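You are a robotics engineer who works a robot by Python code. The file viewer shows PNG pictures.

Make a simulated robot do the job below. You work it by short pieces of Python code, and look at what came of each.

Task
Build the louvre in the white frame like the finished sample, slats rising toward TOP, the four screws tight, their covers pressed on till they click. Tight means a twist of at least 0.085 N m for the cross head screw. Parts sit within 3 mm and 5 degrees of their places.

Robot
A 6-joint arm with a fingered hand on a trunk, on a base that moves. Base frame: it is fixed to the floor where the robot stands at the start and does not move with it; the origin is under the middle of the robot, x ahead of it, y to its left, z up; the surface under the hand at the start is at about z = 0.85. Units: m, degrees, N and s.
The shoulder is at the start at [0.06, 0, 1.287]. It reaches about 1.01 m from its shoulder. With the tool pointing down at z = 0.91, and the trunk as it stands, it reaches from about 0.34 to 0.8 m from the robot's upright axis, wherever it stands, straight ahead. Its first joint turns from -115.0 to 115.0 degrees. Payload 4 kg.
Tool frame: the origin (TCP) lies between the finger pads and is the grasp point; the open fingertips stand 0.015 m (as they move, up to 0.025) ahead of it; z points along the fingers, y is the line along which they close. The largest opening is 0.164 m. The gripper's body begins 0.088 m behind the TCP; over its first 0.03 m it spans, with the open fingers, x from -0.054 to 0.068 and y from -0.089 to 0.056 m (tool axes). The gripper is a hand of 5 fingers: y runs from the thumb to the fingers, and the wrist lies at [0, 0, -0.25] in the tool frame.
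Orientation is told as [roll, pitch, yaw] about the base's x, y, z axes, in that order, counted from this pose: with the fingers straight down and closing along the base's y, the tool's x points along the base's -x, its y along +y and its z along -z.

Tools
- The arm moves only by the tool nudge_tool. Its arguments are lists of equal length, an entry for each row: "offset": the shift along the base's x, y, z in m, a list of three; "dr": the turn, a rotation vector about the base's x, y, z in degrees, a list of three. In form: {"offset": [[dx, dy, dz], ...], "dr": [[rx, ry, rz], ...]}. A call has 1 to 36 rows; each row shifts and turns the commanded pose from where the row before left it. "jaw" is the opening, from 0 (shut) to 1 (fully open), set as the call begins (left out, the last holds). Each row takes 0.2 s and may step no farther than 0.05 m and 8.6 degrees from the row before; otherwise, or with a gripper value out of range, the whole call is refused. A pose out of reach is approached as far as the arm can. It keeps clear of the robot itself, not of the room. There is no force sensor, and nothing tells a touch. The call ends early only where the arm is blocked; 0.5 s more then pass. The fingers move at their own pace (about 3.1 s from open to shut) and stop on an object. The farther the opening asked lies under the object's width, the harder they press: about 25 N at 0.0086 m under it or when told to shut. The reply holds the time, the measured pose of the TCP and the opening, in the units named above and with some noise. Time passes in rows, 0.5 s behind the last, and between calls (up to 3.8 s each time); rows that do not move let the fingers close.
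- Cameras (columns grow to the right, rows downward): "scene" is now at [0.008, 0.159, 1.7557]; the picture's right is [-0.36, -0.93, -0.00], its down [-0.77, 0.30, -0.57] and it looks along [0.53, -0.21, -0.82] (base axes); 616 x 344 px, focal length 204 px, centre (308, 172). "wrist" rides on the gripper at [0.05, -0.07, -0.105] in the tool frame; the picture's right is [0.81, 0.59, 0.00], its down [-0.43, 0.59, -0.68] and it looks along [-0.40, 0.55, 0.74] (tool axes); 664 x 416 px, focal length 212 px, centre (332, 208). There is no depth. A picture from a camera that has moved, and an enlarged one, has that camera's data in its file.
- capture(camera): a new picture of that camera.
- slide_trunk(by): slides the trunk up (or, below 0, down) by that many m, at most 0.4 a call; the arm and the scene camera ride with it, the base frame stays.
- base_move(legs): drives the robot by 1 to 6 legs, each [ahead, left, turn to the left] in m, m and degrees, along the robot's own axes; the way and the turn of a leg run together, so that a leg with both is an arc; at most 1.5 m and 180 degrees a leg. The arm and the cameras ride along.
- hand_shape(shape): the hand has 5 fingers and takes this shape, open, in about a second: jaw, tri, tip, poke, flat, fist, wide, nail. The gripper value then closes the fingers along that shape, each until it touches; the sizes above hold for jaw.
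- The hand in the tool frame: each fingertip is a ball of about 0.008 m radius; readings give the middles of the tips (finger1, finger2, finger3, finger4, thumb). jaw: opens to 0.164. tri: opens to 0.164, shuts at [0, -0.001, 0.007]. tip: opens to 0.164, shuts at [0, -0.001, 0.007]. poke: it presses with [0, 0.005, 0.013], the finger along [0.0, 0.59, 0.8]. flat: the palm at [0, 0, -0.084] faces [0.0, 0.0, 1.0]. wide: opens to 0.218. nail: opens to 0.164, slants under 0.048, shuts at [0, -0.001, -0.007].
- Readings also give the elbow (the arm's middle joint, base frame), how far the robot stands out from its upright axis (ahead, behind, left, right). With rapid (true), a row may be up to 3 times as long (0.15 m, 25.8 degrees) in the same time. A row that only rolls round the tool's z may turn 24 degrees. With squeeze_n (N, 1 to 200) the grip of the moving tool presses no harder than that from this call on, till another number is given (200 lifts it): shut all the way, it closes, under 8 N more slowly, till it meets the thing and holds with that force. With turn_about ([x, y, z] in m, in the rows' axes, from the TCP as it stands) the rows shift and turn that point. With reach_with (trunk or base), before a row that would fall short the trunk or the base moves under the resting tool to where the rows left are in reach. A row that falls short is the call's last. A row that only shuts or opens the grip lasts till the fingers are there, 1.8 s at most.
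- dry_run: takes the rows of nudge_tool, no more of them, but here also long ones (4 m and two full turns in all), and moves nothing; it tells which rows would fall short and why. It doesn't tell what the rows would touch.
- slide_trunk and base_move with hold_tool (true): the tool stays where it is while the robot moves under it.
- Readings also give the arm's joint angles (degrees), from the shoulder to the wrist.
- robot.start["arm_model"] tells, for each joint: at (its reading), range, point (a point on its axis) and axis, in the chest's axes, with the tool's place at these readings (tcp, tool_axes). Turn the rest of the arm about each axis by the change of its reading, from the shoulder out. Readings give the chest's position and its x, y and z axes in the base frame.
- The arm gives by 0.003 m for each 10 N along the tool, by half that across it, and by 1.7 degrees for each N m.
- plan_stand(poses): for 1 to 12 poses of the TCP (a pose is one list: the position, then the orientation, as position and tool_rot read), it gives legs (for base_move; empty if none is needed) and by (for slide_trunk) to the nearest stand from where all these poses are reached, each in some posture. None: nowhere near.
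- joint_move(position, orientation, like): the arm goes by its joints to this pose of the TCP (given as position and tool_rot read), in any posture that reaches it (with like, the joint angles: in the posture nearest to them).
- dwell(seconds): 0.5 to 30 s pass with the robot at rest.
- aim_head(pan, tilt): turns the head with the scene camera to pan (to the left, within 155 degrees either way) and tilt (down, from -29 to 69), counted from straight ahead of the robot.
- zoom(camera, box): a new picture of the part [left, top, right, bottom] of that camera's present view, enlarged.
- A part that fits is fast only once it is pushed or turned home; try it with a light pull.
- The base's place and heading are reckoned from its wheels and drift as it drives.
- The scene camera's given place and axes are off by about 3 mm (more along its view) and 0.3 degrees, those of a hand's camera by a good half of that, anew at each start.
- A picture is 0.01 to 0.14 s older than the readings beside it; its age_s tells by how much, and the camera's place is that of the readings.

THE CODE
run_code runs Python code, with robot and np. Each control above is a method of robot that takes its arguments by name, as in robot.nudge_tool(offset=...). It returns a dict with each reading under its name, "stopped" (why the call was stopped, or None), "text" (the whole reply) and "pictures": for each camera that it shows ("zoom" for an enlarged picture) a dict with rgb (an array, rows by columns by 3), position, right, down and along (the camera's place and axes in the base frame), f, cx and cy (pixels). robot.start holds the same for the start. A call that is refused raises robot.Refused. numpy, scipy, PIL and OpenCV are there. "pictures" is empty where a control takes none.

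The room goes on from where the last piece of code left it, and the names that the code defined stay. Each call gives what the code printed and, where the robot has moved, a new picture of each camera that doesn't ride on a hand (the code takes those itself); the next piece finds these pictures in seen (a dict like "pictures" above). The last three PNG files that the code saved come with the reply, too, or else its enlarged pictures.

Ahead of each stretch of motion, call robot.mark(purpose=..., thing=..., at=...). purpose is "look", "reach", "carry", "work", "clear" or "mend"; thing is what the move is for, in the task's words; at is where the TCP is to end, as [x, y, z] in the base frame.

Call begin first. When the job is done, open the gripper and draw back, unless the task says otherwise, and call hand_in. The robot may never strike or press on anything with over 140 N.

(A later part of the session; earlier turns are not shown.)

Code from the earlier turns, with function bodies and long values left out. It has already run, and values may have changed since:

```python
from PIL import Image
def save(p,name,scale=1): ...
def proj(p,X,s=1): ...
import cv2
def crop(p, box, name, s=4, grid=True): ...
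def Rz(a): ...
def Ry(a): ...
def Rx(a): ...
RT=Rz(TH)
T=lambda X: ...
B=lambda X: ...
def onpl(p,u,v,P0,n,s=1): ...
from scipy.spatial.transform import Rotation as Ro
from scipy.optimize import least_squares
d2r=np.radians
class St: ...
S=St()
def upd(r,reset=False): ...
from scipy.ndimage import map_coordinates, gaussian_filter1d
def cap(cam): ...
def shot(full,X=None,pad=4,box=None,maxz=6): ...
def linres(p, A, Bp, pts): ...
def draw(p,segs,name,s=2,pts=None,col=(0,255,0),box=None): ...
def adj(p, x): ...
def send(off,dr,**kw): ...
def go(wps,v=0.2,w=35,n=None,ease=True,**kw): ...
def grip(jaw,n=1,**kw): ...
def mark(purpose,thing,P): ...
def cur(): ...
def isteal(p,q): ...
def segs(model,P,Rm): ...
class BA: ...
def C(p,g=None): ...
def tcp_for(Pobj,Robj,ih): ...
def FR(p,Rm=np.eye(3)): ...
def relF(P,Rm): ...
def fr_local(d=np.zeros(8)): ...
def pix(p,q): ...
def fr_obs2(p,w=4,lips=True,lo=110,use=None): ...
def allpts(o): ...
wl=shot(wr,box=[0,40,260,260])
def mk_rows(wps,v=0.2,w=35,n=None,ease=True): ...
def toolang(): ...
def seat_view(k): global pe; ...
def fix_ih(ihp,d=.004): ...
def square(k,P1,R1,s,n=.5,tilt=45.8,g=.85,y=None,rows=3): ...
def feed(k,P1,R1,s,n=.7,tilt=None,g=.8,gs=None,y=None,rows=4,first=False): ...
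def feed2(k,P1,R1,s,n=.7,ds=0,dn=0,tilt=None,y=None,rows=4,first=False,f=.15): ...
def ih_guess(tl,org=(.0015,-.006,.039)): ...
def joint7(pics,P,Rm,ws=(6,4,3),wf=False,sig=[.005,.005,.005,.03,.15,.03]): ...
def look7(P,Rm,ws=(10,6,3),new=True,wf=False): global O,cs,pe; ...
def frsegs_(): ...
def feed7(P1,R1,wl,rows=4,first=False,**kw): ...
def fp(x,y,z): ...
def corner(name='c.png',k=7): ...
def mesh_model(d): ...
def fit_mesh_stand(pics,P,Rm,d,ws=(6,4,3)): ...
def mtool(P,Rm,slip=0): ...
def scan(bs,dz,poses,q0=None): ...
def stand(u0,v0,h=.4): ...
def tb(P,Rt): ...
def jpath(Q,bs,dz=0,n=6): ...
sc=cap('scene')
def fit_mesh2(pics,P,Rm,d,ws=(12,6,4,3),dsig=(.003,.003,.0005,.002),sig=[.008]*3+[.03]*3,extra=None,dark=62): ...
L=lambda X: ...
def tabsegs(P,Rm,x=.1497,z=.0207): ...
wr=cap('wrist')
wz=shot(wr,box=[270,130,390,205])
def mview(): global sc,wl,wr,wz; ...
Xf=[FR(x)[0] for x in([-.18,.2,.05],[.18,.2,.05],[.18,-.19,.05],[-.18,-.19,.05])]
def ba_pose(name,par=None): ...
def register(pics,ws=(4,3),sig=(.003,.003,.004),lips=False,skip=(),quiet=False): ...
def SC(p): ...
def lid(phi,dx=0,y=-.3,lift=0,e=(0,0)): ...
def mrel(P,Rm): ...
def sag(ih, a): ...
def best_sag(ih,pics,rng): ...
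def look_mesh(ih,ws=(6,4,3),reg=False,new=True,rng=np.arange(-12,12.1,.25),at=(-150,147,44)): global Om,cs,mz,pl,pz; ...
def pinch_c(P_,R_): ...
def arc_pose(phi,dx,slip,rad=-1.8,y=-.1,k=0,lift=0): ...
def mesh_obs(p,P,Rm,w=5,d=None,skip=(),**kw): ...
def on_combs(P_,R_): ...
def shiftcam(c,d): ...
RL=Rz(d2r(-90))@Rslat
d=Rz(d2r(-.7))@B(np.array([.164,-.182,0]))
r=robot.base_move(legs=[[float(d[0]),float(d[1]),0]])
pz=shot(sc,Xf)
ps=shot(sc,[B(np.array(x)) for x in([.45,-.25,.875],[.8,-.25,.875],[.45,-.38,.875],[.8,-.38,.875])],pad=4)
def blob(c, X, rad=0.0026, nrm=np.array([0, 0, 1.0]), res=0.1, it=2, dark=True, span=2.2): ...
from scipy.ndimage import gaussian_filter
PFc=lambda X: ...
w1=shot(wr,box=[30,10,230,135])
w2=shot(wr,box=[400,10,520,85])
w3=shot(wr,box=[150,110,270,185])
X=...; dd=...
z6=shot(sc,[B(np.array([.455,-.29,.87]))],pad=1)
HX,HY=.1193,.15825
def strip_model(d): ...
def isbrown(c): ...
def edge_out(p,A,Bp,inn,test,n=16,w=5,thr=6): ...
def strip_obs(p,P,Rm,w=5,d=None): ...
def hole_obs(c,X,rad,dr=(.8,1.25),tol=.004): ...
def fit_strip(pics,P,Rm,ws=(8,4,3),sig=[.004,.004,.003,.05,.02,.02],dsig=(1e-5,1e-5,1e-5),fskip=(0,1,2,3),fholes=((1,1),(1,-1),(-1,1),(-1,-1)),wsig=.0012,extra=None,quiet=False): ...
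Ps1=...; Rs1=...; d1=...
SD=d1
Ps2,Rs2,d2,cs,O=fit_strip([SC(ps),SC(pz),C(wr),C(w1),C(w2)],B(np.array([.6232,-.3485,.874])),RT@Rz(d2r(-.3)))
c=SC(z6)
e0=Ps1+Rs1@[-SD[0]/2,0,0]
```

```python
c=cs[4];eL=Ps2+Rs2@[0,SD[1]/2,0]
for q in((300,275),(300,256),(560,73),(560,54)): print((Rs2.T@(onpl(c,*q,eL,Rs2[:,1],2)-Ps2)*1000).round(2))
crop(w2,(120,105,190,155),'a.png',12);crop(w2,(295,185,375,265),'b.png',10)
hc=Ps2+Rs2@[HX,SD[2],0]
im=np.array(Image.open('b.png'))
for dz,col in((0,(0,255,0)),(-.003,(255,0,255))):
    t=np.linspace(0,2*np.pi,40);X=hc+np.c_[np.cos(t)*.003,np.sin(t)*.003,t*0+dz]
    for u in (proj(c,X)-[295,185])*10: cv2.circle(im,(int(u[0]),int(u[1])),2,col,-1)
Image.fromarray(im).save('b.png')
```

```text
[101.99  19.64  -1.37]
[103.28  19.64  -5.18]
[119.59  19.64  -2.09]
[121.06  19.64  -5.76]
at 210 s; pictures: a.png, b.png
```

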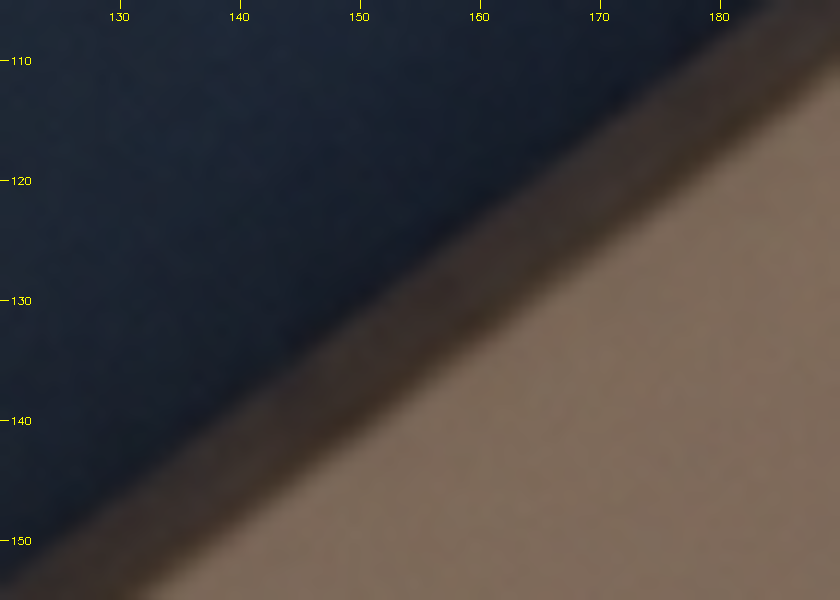

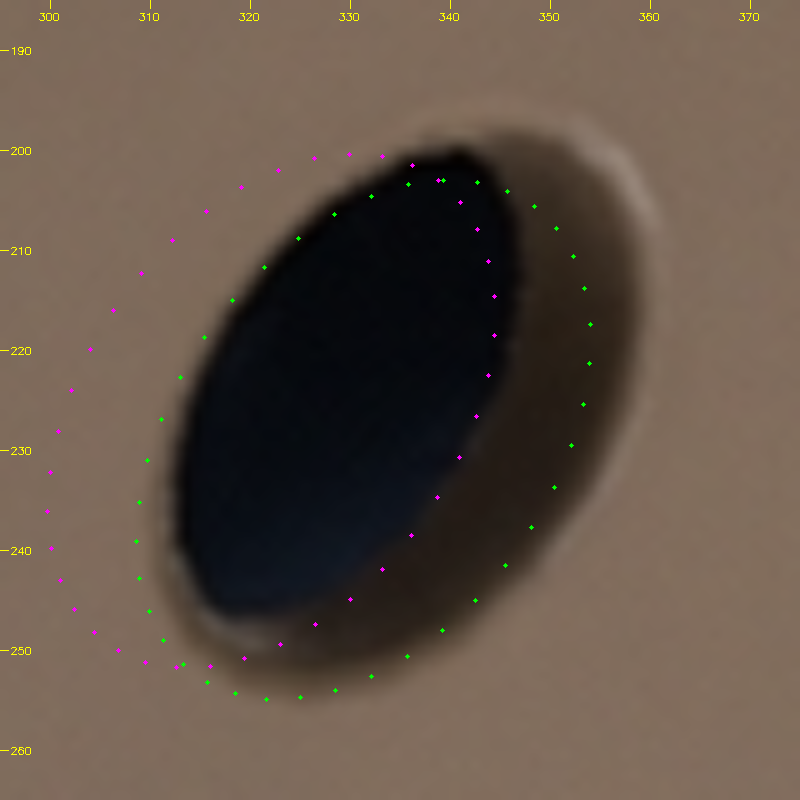

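```python
S.cP=S.cP+B(np.array([.002,.0021,.0005]))
def strip_grasp(P,Rm,roll=4.7,up=.3):
    Rg=Rm@Rx(d2r(roll))@RL;return P+Rm@np.array([0,SD[1]/2+.008,up/1000])-Rg@np.array([0,-.0306,.007]),Rg
Pg,Rg=strip_grasp(Ps2,Rs1);tg=tb(Pg,Rg);print(tg[0])
mark('reach','outer brown strip',tg[0])
go([(tg[0]+[0,0,.03],tg[1]),tg],v=.09,jaw=.335)
mview();ps=shot(sc,[B(np.array(x)) for x in([.45,-.25,.875],[.8,-.25,.875],[.45,-.38,.875],[.8,-.38,.875])],pad=4)
print(S.r['fingertips']);draw(C(wr),segs(strip_model(SD),Ps2,Rs1)+segs(strip_model(SD),Ps1,Rs1),'b.png');save(ps,'a.png',2)
```

```text
[ 0.6233 -0.3516  0.8781]
t 212.2 stopped None | TCP(table) [ 0.6198 -0.352   0.8768] cmd-meas mm [3.5 0.4 1.3] rot err [ 0.32  0.24 -0.1 ] w 0.055 q [ 30.  49.   0. 109.  11.  24.  60.] chest z 1.2865
[[0.1113, -0.0354, -0.0102], [0.0215, 0.0283, 0.0069], [-0.0213, 0.0292, 0.0078], [-0.1122, -0.0362, -0.0097], [-0.0003, -0.0357, 0.0068]]
at 212 s; pictures: scene, b.png, a.png
```

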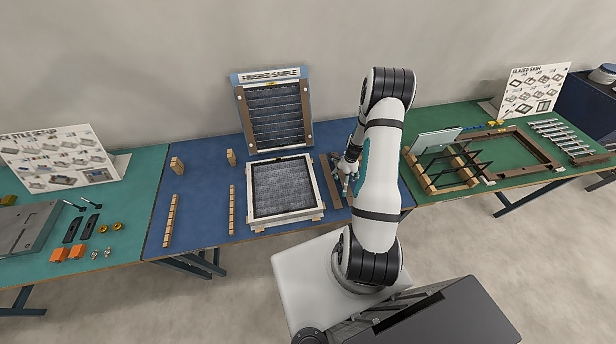

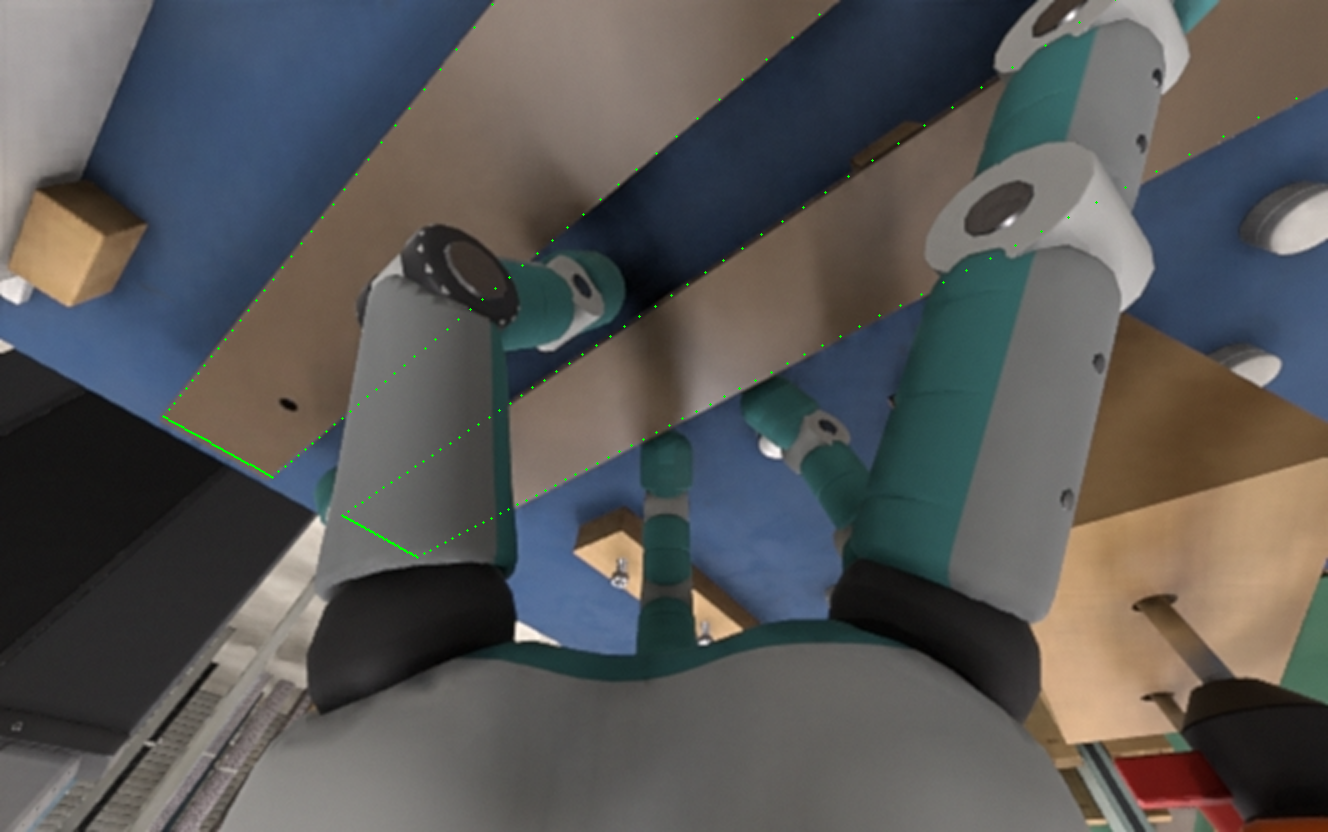

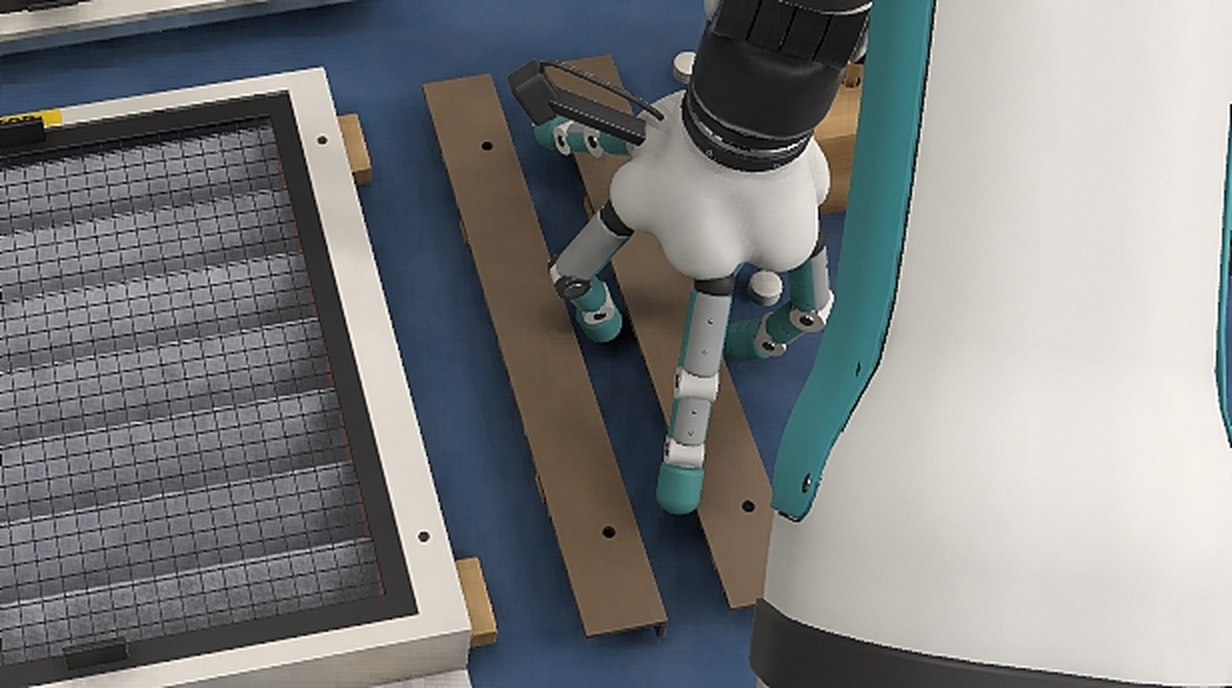

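```python
def locate(pics,strips=(),ws=(6,3),frame=False,fskip=(0,1,2,3),fholes=(),sig=.002):
    # true hand pose from the hand camera, against things of known place
    sg=np.r_[[sig]*3,[.002]*3];x=np.zeros(6);MF=fr_local(BA.par['fdim']);M=strip_model(SD)
    for w in ws:
        cs=[adj(c,x*sg) for c in pics]
        E=[[(P_+R_@M[j][1],P_+R_@M[j][2],q) for P_,R_ in strips for j,q in strip_obs(c,P_,R_,w)]+([(S.FP+S.FRm@MF[j][1],S.FP+S.FRm@MF[j][2],q) for j,q in fr_obs2(c,w=w,lips=False) if j not in fskip] if frame else []) for c in cs]
        def res(x):
            r=np.concatenate([linres(adj(c,x*sg),*e) for c,ee in zip(pics,E) for e in ee])/(.6 if w<5 else 1.5);return np.r_[np.sign(r)*np.sqrt(np.log1p(r*r))*.5,x]
        o=least_squares(res,x);x=o.x
    c0,c1=pics[0],adj(pics[0],x*sg);A0=np.array([c0['right'],c0['down'],c0['along']]).T;A1_=np.array([c1['right'],c1['down'],c1['along']]).T;dR=A1_@A0.T
    Pt=c1['position']+dR@(S.P-c0['position']);print('  n',sum(len(e[2]) for ee in E for e in ee),'true TCP',T(Pt).round(4),'true-read',(T(Pt-S.P)*1000).round(1),'true-cmd',(T(Pt-S.cP)*1000).round(1),'sd',(np.sqrt(np.diag(np.linalg.inv(o.jac.T@o.jac)))*sg*1000).round(2))
    return Pt,dR@S.R
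Rs2=Rs1
Pt,Rt=locate([C(wr),C(wz),C(wl)],[(Ps1,Rs1),(Ps2,Rs2)])
print([(Rs2.T@(Pt+Rt@np.array(t)-Ps2)*1000).round(1) for t in S.r['fingertips']])
```

```text
n 187 true TCP [ 0.6206 -0.3519  0.8753] true-read [ 0.8  0.1 -1.5] true-cmd [-2.7 -0.3 -2.8] sd [0.48 0.29 0.25 1.64 0.96 0.83]
[array([108.4,  31.2,  15.4]), array([ 18.9, -31.3,  -6.9]), array([-23.9, -32.3,  -8.1]), array([-115.1,   31.3,   13.9]), array([-3.1, 32.4, -2. ])]
at 212 s; pictures: none, as the robot has not moved
```

```python
p0,r0=cur();go([(p0+[.0022,0,.0018],r0)],n=1)
r=grip(.21,n=1,squeeze_n=20);print(r['fingertips'])
mview();Pt,Rt=locate([C(wr),C(wz),C(wl)],[(Ps1,Rs1)])
ihs=(Rt.T@(Ps2-Pt),Rt.T@Rs2);print(ihs[0],[(Rs2.T@(Pt+Rt@np.array(t)-Ps2)*1000).round(1) for t in S.r['fingertips']])
draw(C(wr),segs(strip_model(SD),Ps2,Rs2),'b.png')
```

```text
t 212.7 stopped None | TCP(table) [ 0.6228 -0.3529  0.8793] cmd-meas mm [2.7 1.3 0.6] rot err [ 0.32  0.24 -0.1 ] w 0.055 q [ 30.  49.   0. 108.  11.  24.  60.] chest z 1.2865
t 214.0 stopped None | TCP(table) [ 0.6227 -0.3529  0.8792] cmd-meas mm [2.8 1.2 0.7] rot err [ 0.32  0.24 -0.1 ] w 0.0426 q [ 30.  49.   0. 108.  11.  24.  60.] chest z 1.2865
[[0.1033, -0.0338, -0.0023], [0.0121, 0.0225, 0.0052], [-0.0125, 0.0222, 0.005], [-0.1031, -0.0332, -0.0019], [0.0005, -0.0286, 0.0061]]
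  n 117 true TCP [ 0.6244 -0.3521  0.8796] true-read [1.8 0.7 0.4] true-cmd [-1.  -0.5 -0.3] sd [0.62 0.39 0.4  1.87 1.39 1.25]
[-0.0012 -0.0034  0.0065] [array([104.4,  29.8,  11.7]), array([ 13.3, -25.9,  -0.6]), array([-11.3, -25.7,  -0.5]), array([-102. ,   28.9,   10.2]), array([ 1.6, 25.1,  2.4])]
at 214 s; pictures: scene, b.png
```

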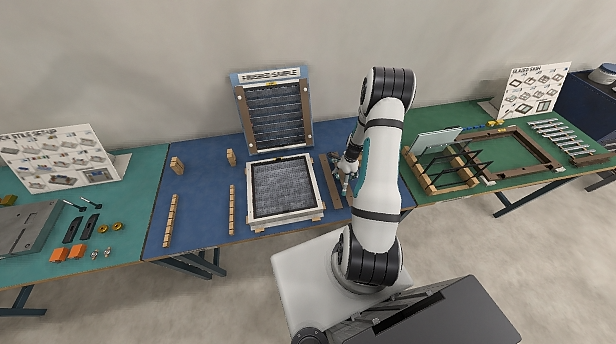

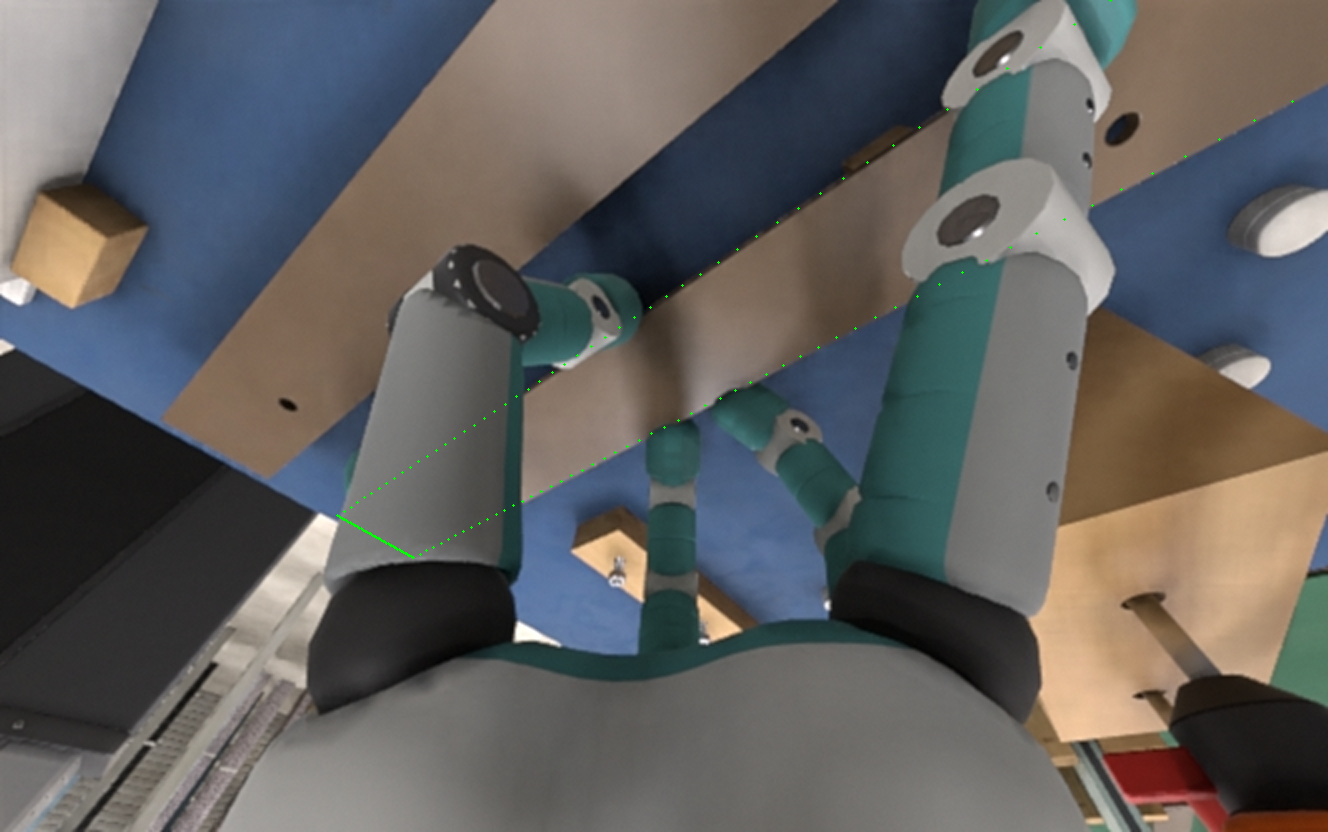

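```python
wm=shot(wr,box=[270,100,430,200]);wh=shot(wr,box=[500,20,664,123])
Pt,Rt=locate([C(wr),C(wz),C(wl),C(wm),C(wh)],[(Ps1,Rs1),(Ps2,Rs2)])
print([(Rs2.T@(Pt+Rt@np.array(t)-Ps2)*1000).round(1) for t in S.r['fingertips']]);save(wm,'a.png',2)
```

```text
n 206 true TCP [ 0.6234 -0.352   0.8793] true-read [0.7 0.8 0.1] true-cmd [-2.1 -0.4 -0.6] sd [0.47 0.28 0.25 1.62 0.93 0.77]
[array([103.3,  29.8,  11.5]), array([ 12.3, -25.9,  -0.9]), array([-12.3, -25.6,  -0.8]), array([-103.1,   29. ,    9.7]), array([ 0.6, 25.1,  2.1])]
at 214 s; pictures: a.png
```

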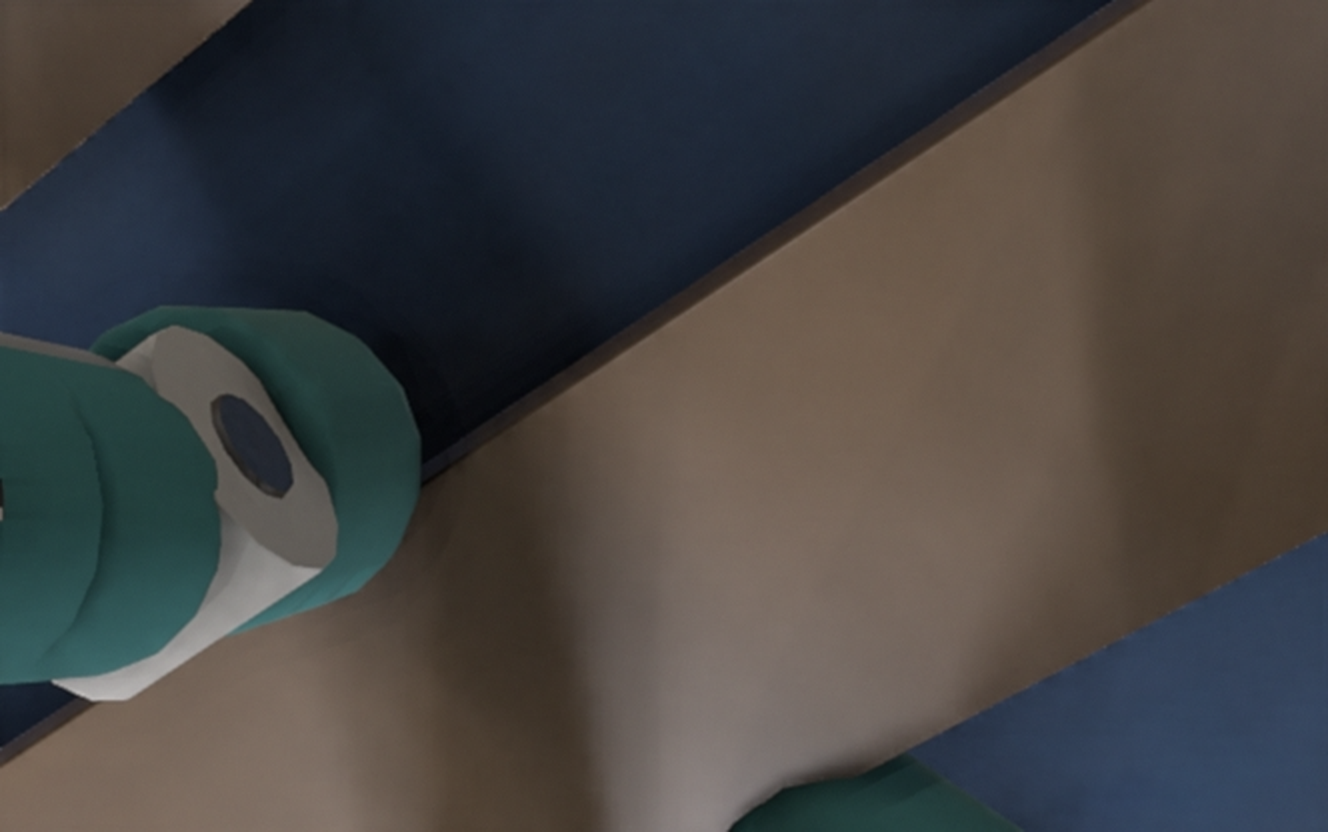

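```python
mark('mend','grip on the outer strip',cur()[0]-[0,0,.002]);p0,r0=cur()
go([(p0+[0,0,-.0018],r0)],n=1,jaw=.31)
mview();Pt,Rt=locate([C(wr),C(wz),C(wl)],[(Ps1,Rs1),(Ps2,Rs2)])
tp=[(Rs2.T@(Pt+Rt@np.array(t)-Ps2)*1000).round(1) for t in S.r['fingertips']];print(tp)
if -3.2<tp[4][2]<-.9:
    r=grip(.21,n=1,squeeze_n=20);mview();Pt,Rt=locate([C(wr),C(wz),C(wl)],[(Ps1,Rs1),(Ps2,Rs2)])
    print([(Rs2.T@(Pt+Rt@np.array(t)-Ps2)*1000).round(1) for t in S.r['fingertips']]);ihs=(Rt.T@(Ps2-Pt),Rt.T@Rs2)
```

```text
t 214.7 stopped None | TCP(table) [ 0.6231 -0.3521  0.8771] cmd-meas mm [2.4 0.4 1. ] rot err [ 0.32  0.24 -0.1 ] w 0.0454 q [ 30.  50.   0. 108.  11.  24.  60.] chest z 1.2866
  n 187 true TCP [ 0.6231 -0.3507  0.8761] true-read [ 0.   1.4 -1. ] true-cmd [-2.4  1.  -1.9] sd [0.5  0.3  0.27 1.66 0.96 0.84]
[array([101.3,  30.3,   7.1]), array([ 12.1, -26.4,  -3.8]), array([-13.2, -25.4,  -5. ]), array([-103.9,   30.9,    7.8]), array([ 0. , 27.3, -0.4])]
at 215 s; pictures: scene, 796_zoom.png, 797_zoom.png
```

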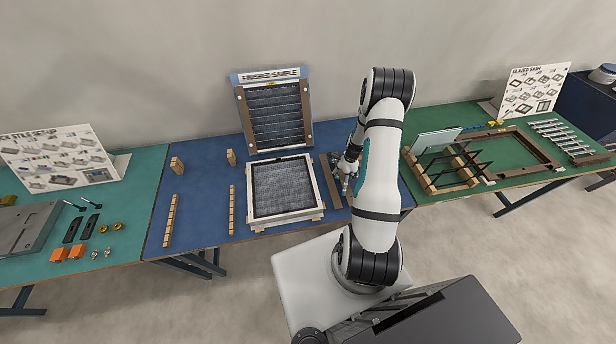

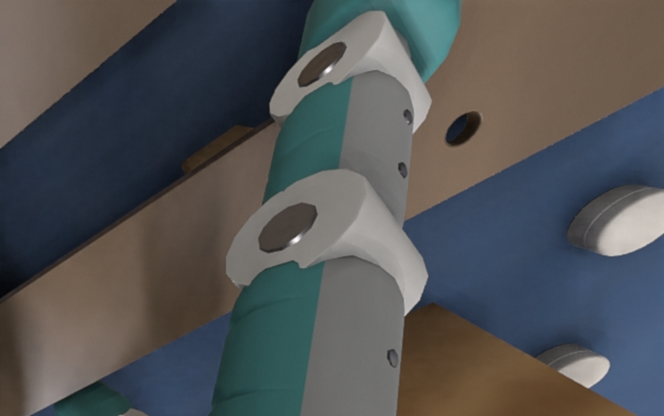

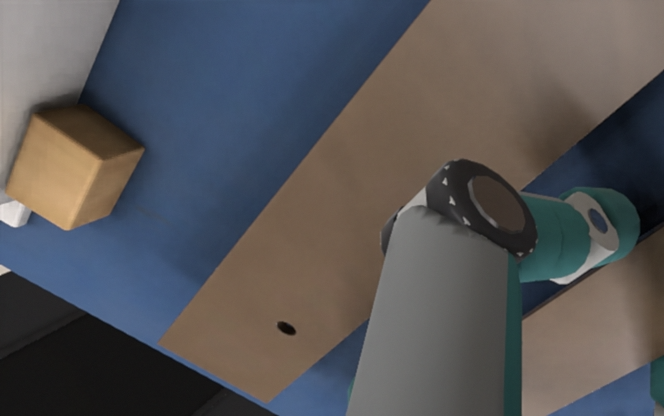

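```python
r=grip(.225,n=1,squeeze_n=18);mview();Pt,Rt=locate([C(wr),C(wz),C(wl)],[(Ps1,Rs1),(Ps2,Rs2)])
tp=[(Rs2.T@(Pt+Rt@np.array(t)-Ps2)*1000).round(1) for t in S.r['fingertips']];print(tp);ihs=(Rt.T@(Ps2-Pt),Rt.T@Rs2)
if tp[4][2]<.4:
    p0,r0=cur();mark('carry','outer strip to the left side of the frame',p0+[0,0,.06]);go([(p0+[0,.004,.02],r0),(p0+[0,.03,.062],r0)],v=.1)
    mview();draw(C(wr),segs(strip_model(SD),S.P+S.R@ihs[0],S.R@ihs[1]),'b.png');print(S.r['fingertips'])
```

```text
t 215.6 stopped None | TCP(table) [ 0.6219 -0.3518  0.8764] cmd-meas mm [3.6 0.1 1.7] rot err [ 0.32  0.24 -0.1 ] w 0.0441 q [ 30.  50.   0. 108.  11.  24.  60.] chest z 1.2865
  n 187 true TCP [ 0.6217 -0.3497  0.8768] true-read [-0.2  2.   0.4] true-cmd [-3.8  1.9 -1.3] sd [0.52 0.31 0.28 1.68 0.96 0.86]
[array([99.6, 31.2,  7.4]), array([ 10.8, -23.4,  -2.9]), array([-14.5, -23.1,  -3.2]), array([-102.1,   31. ,    6.2]), array([-1.8, 26.2,  1.5])]
at 216 s; pictures: scene, 802_zoom.png, 803_zoom.png
```

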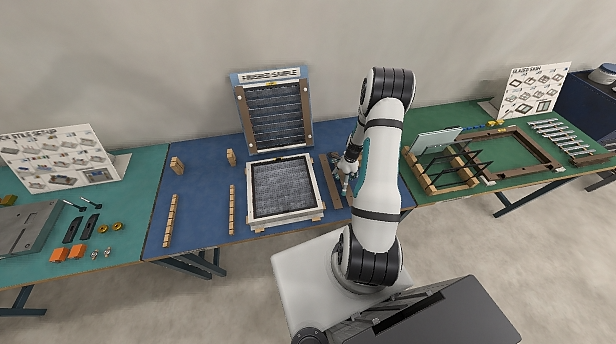

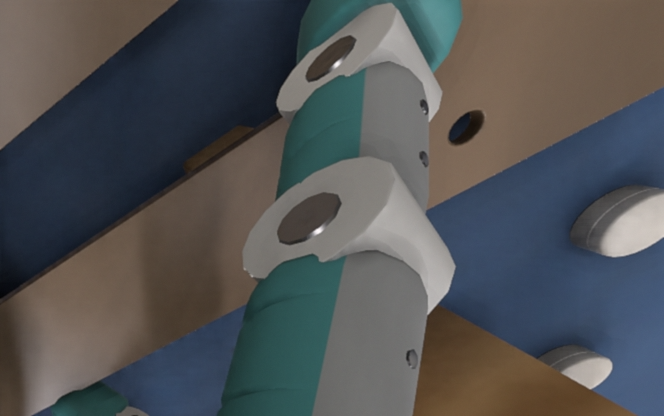

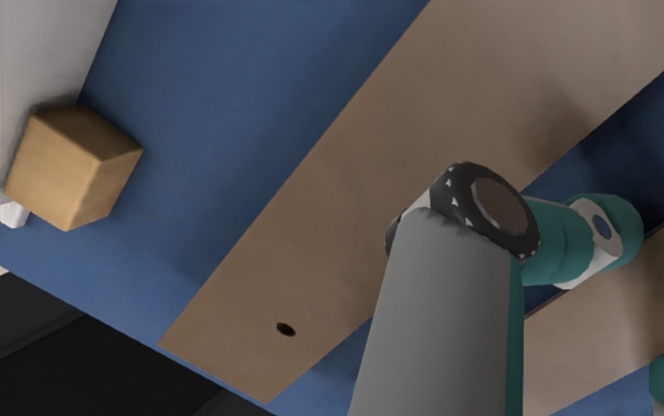

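```python
print(S.r['fingertips'])
p0,r0=cur();mark('carry','outer strip to the left side of the frame',p0+[0,0.03,.062]);go([(p0+[0,.003,.02],r0),(p0+[0,.03,.062],r0)],v=.1)
def sview(Pg,Rg):
    global ps,pz,wh
    mview();ps=shot(sc,[Pg+Rg@np.array([a*.175,b*.03,0]) for a in(-1,1) for b in(-1,1)],pad=3);pz=shot(sc,Xf);wh=shot(wr,box=[470,0,664,122])
def look_strip(ih,ws=(10,6,3),**kw):
    global cs,O
    Pg,Rg=S.P+S.R@ih[0],S.R@ih[1];sview(Pg,Rg)
    P_,R_,d_,cs,O=fit_strip([SC(ps),SC(pz),C(wr),C(wz),C(wl)],Pg,Rg,ws=ws,**kw)
    c0,c1=C(wr),cs[2];dR=np.array([c1['right'],c1['down'],c1['along']]).T@np.array([c0['right'],c0['down'],c0['along']]);S.Pt=c1['position']+dR@(S.P-c0['position']);S.Rt=dR@S.R
    print('   true-cmd',(T(S.Pt-S.cP)*1000).round(1),'tips',[(R_.T@(S.Pt+S.Rt@np.array(t)-P_)*1000).round(1) for t in np.array(S.r['fingertips'])[[1,2,4]]])
    draw(cs[0],segs(strip_model(SD),P_,R_)+frsegs_()[4:],'a.png',pts=allpts([O[0]]));draw(cs[2],segs(strip_model(SD),P_,R_)+frsegs_()[4:],'b.png',pts=allpts([O[2]]))
    return P_,R_
Pq,Rq=look_strip(ihs)
```

```text
[[0.1012, -0.0329, -0.0008], [0.0124, 0.0223, 0.0048], [-0.0129, 0.022, 0.0049], [-0.1005, -0.0327, -0.0008], [-0.0002, -0.0275, 0.0041]]
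t 217.3 stopped None | TCP(table) [ 0.6221 -0.3221  0.9408] cmd-meas mm [ 3.4  0.5 -0.7] rot err [-0.28 -0.16 -0.1 ] w 0.0432 q [ 26.  40.   0. 113.  10.  29.  65.] chest z 1.2865
   scene strip 65 0.07 frame 59 0.24 holes [] [-0.1  0.1 -0.1 -0.1]
   scene strip 52 0.08 frame 168 0.08 holes [] [ 0.   0.  -0.1  0.   0.  -0.1 -0.1  0. ]
   wrist strip 42 0.1 frame 30 0.84 holes [] [-0.  -0.1]
   wrist strip 26 0.14 frame 0 None holes [] []
   wrist strip 12 0.07 frame 26 1.79 holes [] [-0.2 -0.2]
   dims [337.82  39.29  -5.27] shifts [ 0.5 -0.8 -0.9  0.  -2.   0.2 -0.  -0.1 -0.3  0.1 -0.   0.1] sd [ 0.88  0.49  1.36 16.48  3.34  2.02]
   rel frame [  -4.8 -283.8   86.4] [ 2.28  1.49 -0.12] holes [-124.12 -288.87   89.27] [ 114.4  -289.36   83.07]
   true-cmd [-2.4  0.3  0.9] tips [array([ 12.9, -24.7,  -1.1]), array([-12.4, -24.5,  -1.7]), array([-0. , 25. ,  1.6])]
at 217 s; pictures: scene, a.png, b.png
```

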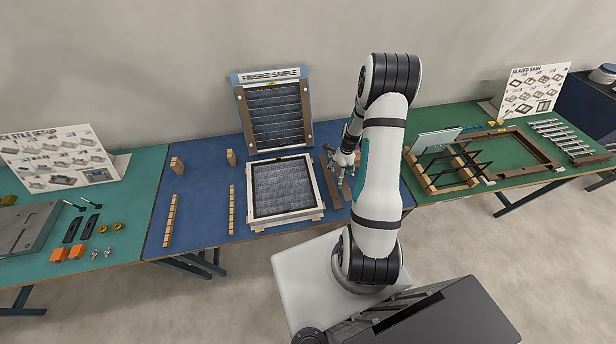

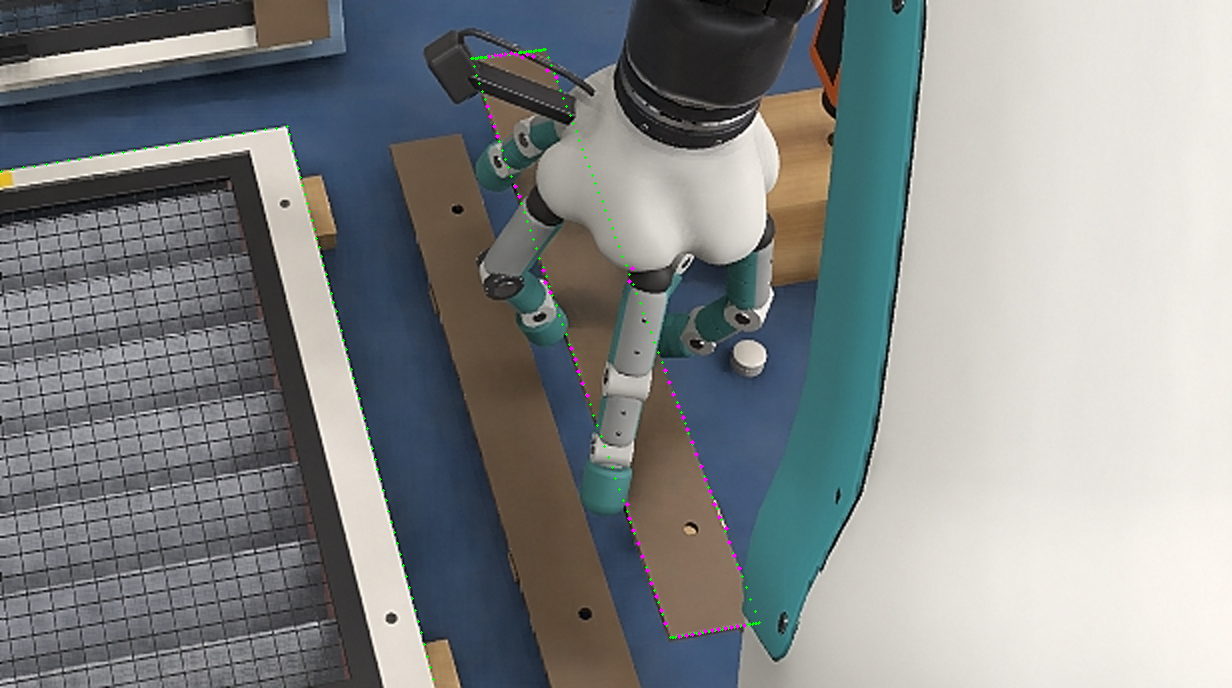

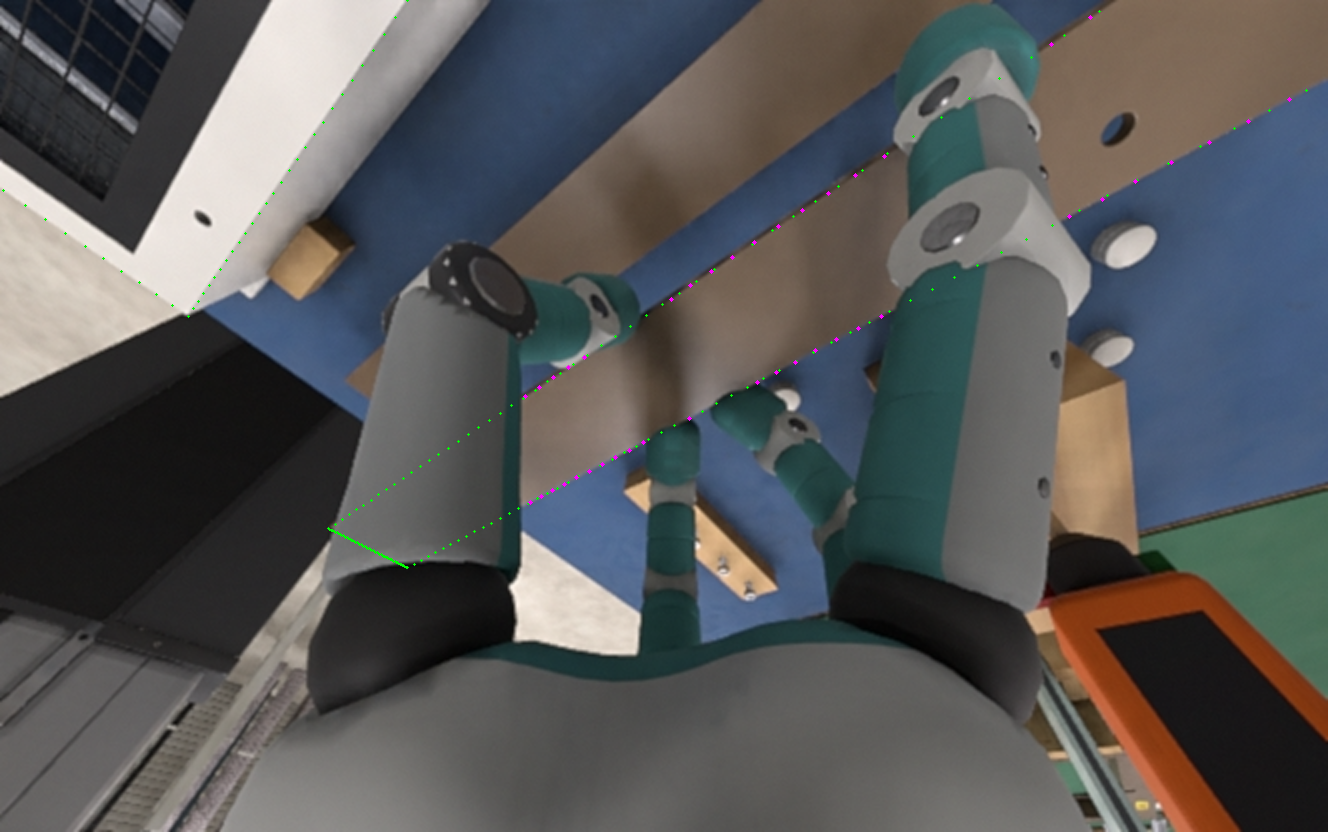

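```python
wm0=shot(wr,box=[270,110,420,204]);wh0=wh
r=robot.dwell(seconds=1.2);upd(r);print(r['fingertips'],r['clock'])
wr=cap('wrist');wm1=shot(wr,box=[270,110,420,204]);wh1=shot(wr,box=[470,0,664,122])
def edges_px(c0,c1,P_,R_):
    M=strip_model(SD);c1=dict(c0,rgb=c1['rgb'])
    for c in(c0,c1): print([(M[j][0],len(q),round(float(np.median(linres(c,P_+R_@M[j][1],P_+R_@M[j][2],q))),2)) for j,q in strip_obs(c,P_,R_,8)])
edges_px(C(wm0),wm1,Pq,Rq);edges_px(C(wh0),wh1,Pq,Rq)
Image.fromarray(np.hstack([wm0['rgb'],wm1['rgb']])).save('a.png');print(wm0['f'])
```

```text
[[0.0902, -0.0292, 0.0042], [0.0124, 0.0223, 0.0048], [-0.0129, 0.022, 0.0049], [-0.0947, -0.032, 0.0026], [-0.0006, -0.0288, 0.0054]] 218.5
[('r', 5, 3.68), ('l', 9, -5.69)]
[('r', 4, 2.96), ('l', 9, -4.21)]
[('r', 7, 3.87)]
[('r', 6, 4.47)]
937.3
at 219 s; pictures: scene, a.png
```

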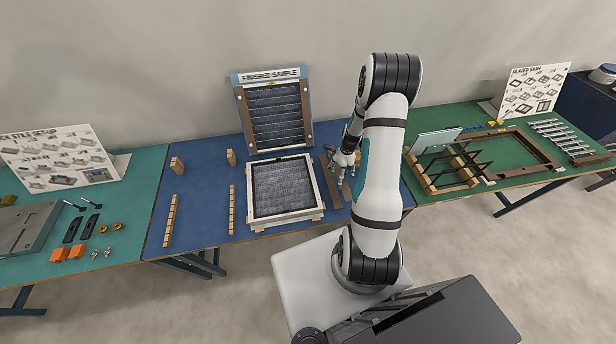

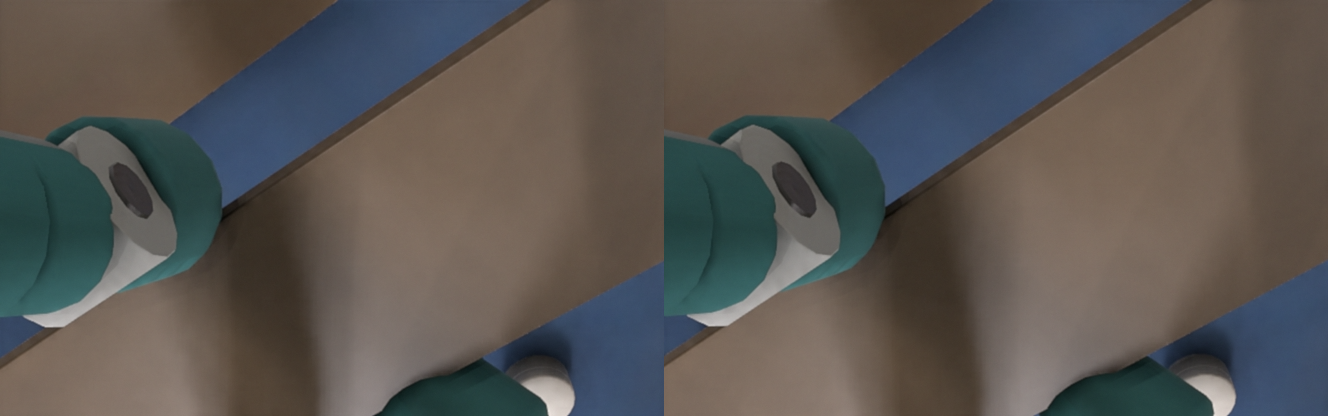

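```python
import os
wzn=shot(wr,box=[330,0,664,209]);wln=shot(wr,box=[0,40,330,247])
def in_tool(c):
    q=dict(c);q['position']=S.R.T@(np.array(c['position'])-S.P)
    for k in('right','down','along'): q[k]=S.R.T@np.array(c[k])
    return q
cz,cl=in_tool(C(wzn)),in_tool(C(wln));M=strip_model(SD)
for nm,a,b in(('open','796_zoom.png','797_zoom.png'),('closed','802_zoom.png','803_zoom.png'),('lifted',wz['rgb'],wl['rgb']),('now',wzn['rgb'],wln['rgb'])):
    ims=[np.array(Image.open(x).convert('RGB')) if isinstance(x,str) else x for x in(a,b)];out=[]
    for j in(0,2):
        Z=[]
        for c,im in zip((cz,cl),ims):
            c=dict(c,rgb=im);A,Bp=ihs[0]+ihs[1]@M[j][1],ihs[0]+ihs[1]@M[j][2];m=(M[j][1]+M[j][2])/2
            q=edge_out(c,A,Bp,ihs[1]@(-m/np.linalg.norm(m)),isbrown,n=170,w=10)
            Z+=[ihs[1].T@(onpl(c,*u,ihs[0],ihs[1][:,2])-ihs[0])*1000 for u in q]
        Z=np.array(Z);k=np.polyfit(Z[:,0],Z[:,1],1)
        for i in range(3): ok=abs(Z[:,1]-np.polyval(k,Z[:,0]))<[1,.5,.25][i];k=np.polyfit(Z[ok,0],Z[ok,1],1)
        out.append((M[j][0],int(ok.sum()),round(k[1],2),round(k[0]*1000,1)))
    print(nm,out)
print(ihs[1].T@(cz['position']-ihs[0]))
```

```text
Traceback (most recent call last):
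  File "code156", line 10, in <module>
    ims=[np.array(Image.open(x).convert('RGB')) if isinstance(x,str) else x for x in(a,b)];out=[]
                  ~~~~~~~~~~^^^
FileNotFoundError: [Errno 2] No such file or directory: '796_zoom.png'
at 219 s; pictures: 820_zoom.png, 821_zoom.png
```

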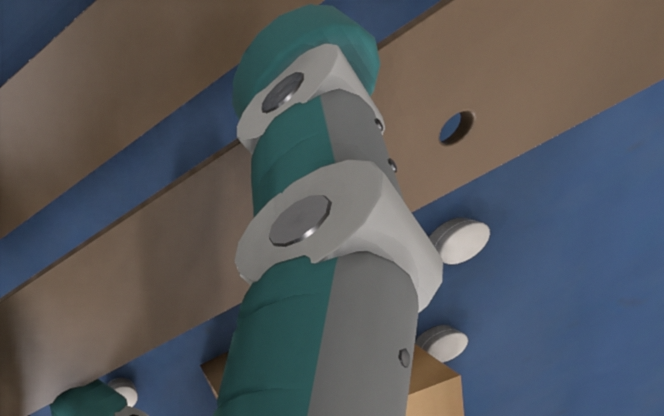

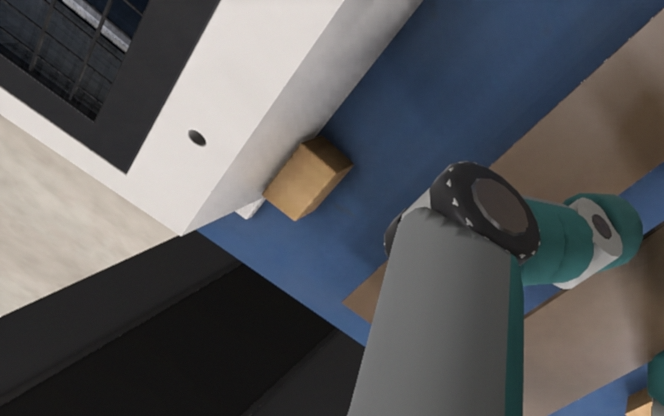

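```python
ST=.0033
def splace(side,x=0,out=0,up=0,roll=0,pitch=0,yaw=0):
    Rl=Rz(d2r(yaw+(180 if side>0 else 0)))@Ry(d2r(pitch))@Rx(d2r(roll))
    return FR(np.array([x/1000,side*(HY+SD[2]+out/1000),.0462+ST+up/1000]),Rl)
ihs2=(S.Rt.T@(Pq-S.Pt),S.Rt.T@Rq);ihs2=(ihs2[0],ihs2[1]@Rx(d2r(-1.2)))
tg=tcp_for(*splace(1,out=2.5,up=18),ihs2);tg=(tg[0]+[.002,0,0],tg[1]);p0,r0=cur();print(tg[0])
mark('carry','outer strip onto the left side of the frame',tg[0]-[0,0,.016])
W_=[([p0[0],-.25,.953],Rz(d2r(22))@r0),([.622,-.1,.955],Rz(d2r(90))@r0),([.627,.05,.95],Rz(d2r(-25))@tg[1]),([tg[0][0],tg[0][1]-.008,tg[0][2]+.012],Rz(d2r(-2))@tg[1]),tg]
off,dr=mk_rows(W_,.2,42);print(len(off),robot.dry_run(offset=off.tolist(),dr=dr.tolist())['text'][:60])
send(off,dr);Pq,Rq=look_strip(ihs2,fholes=((1,-1),(-1,-1)))
```

```text
[0.6316 0.1237 0.9221]
25 every row is in reach
fingertips at the last pose, as now be
t 224.5 stopped None | TCP(table) [0.6273 0.1232 0.9211] cmd-meas mm [4.3 0.5 1. ] rot err [ 0.04 -0.39  0.06] w 0.0429 q [-27.  53.   0.  90.  -3.  41. -51.] chest z 1.2871
   scene strip 75 0.18 frame 45 0.09 holes [ 0.2 -0.1] []
   scene strip 65 0.16 frame 47 0.04 holes [-0. -0.] []
   wrist strip 35 0.15 frame 16 0.25 holes [] []
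   wrist strip 25 0.09 frame 0 None holes [] []
   wrist strip 0 None frame 15 0.13 holes [] []
   dims [337.82  39.29  -5.27] shifts [ 0.2 -0.   0.4  0.7 -0.2  0.8  0.   0.  -0.1  0.1 -0.3 -0.1] sd [ 0.78  0.93  1.27 22.67  2.93  1.52]
   rel frame [ -4.1 151.2  67.3] [ -1.32  -0.02 179.96] holes [115.2  156.35  67.37] [-123.4   156.51   67.45]
   true-cmd [-4.3 -0.3 -1.4] tips [array([ 11.4, -27.2,  -3.1]), array([-14.3, -27.3,  -4.1]), array([-1. , 22.4,  0.3])]
at 225 s; pictures: scene, a.png, b.png
```

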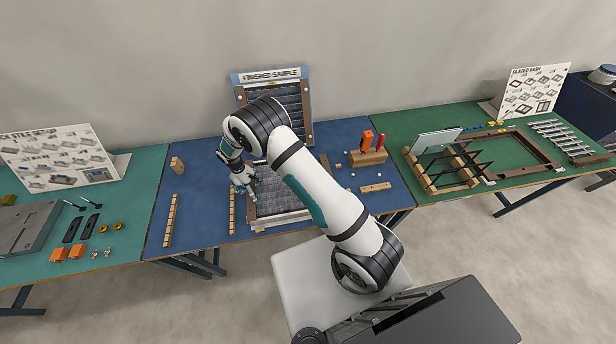

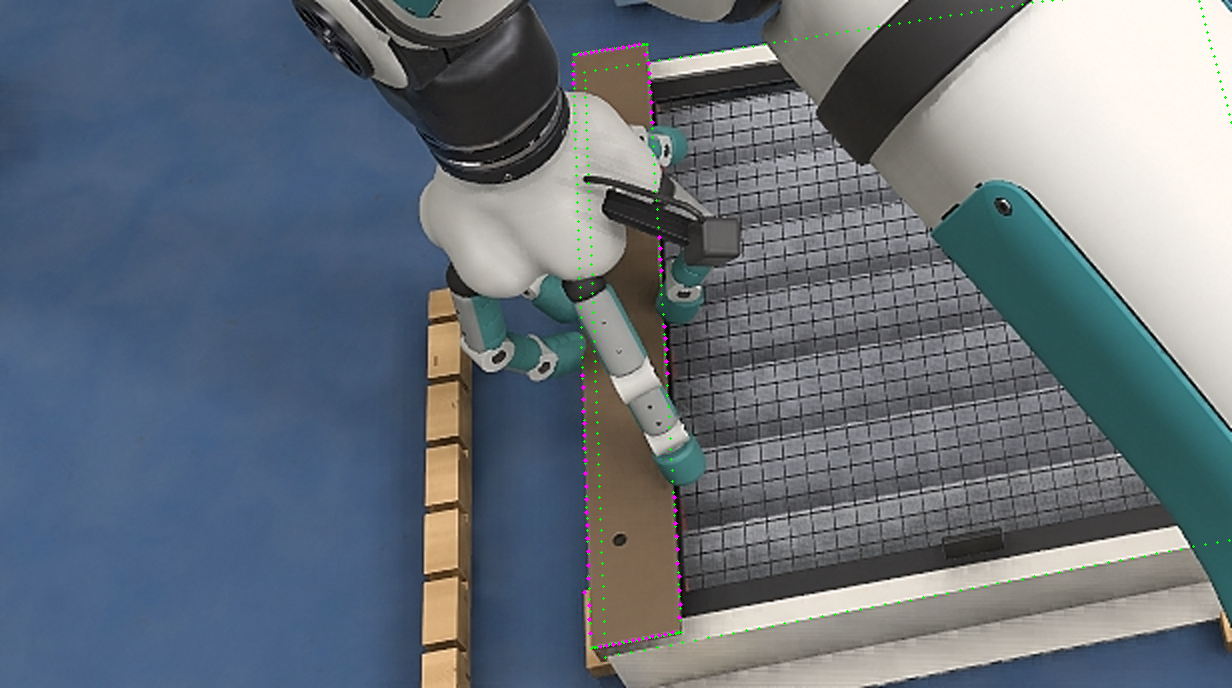

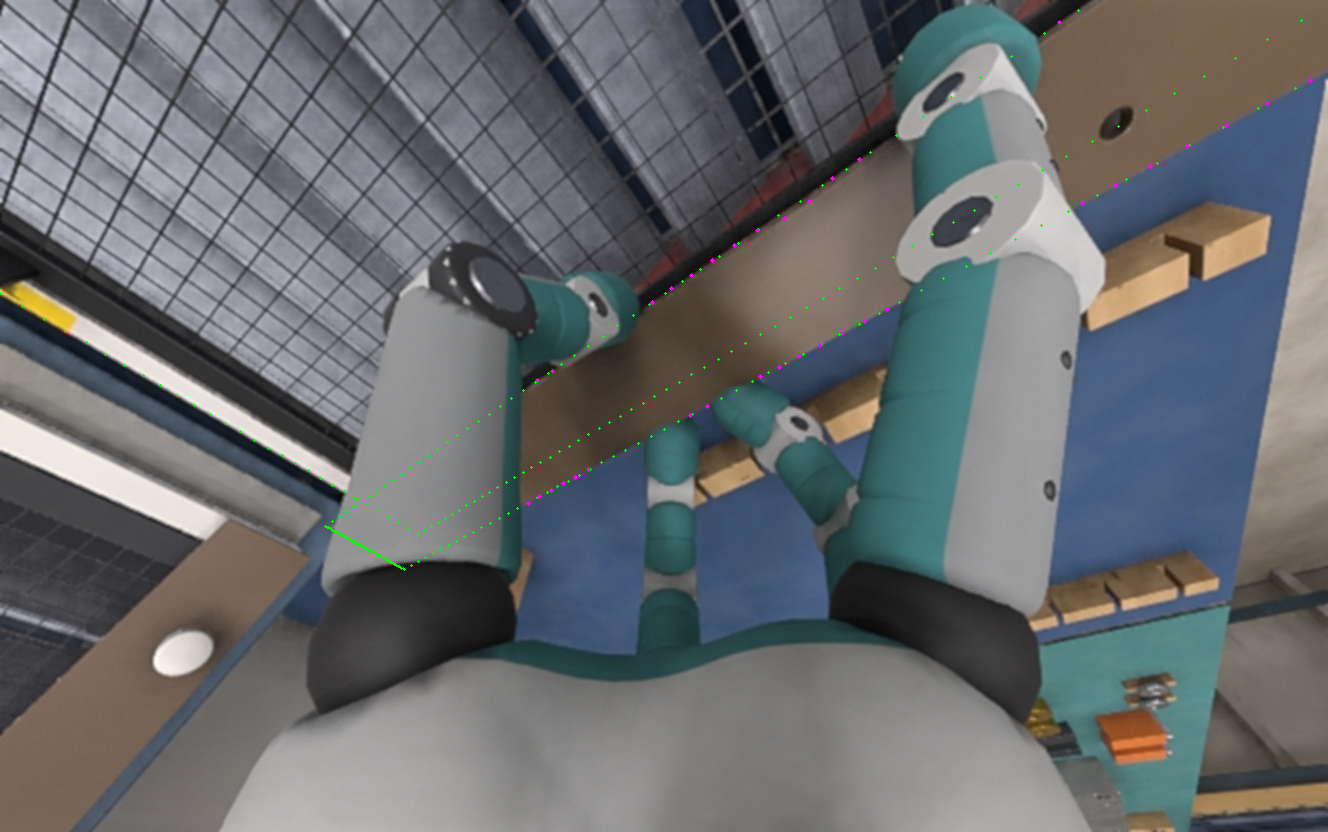

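```python
wm2=shot(wr,box=[270,110,420,204]);Image.fromarray(np.hstack([wm1['rgb'],wm2['rgb']])).save('a.png')
z6=shot(sc,[fp(-150,120,46)],pad=1);c=SC(z6);draw(c,frsegs_()[:8],'b.png')
z7=shot(sc,[fp(-150,-120,46)],pad=1);draw(SC(z7),frsegs_()[:8],'c.png');print(S.r['fingertips'])
A9=dict(sc=sc,dr=shot(sc,box=[325,122,428,180]),sw=shot(sc,box=[320,150,423,208]))
```

```text
[[0.0896, -0.03, 0.0046], [0.0127, 0.0208, 0.0047], [-0.013, 0.0209, 0.0049], [-0.0947, -0.032, 0.0026], [0.0005, -0.0289, 0.0054]]
at 225 s; pictures: a.png, b.png, c.png
```

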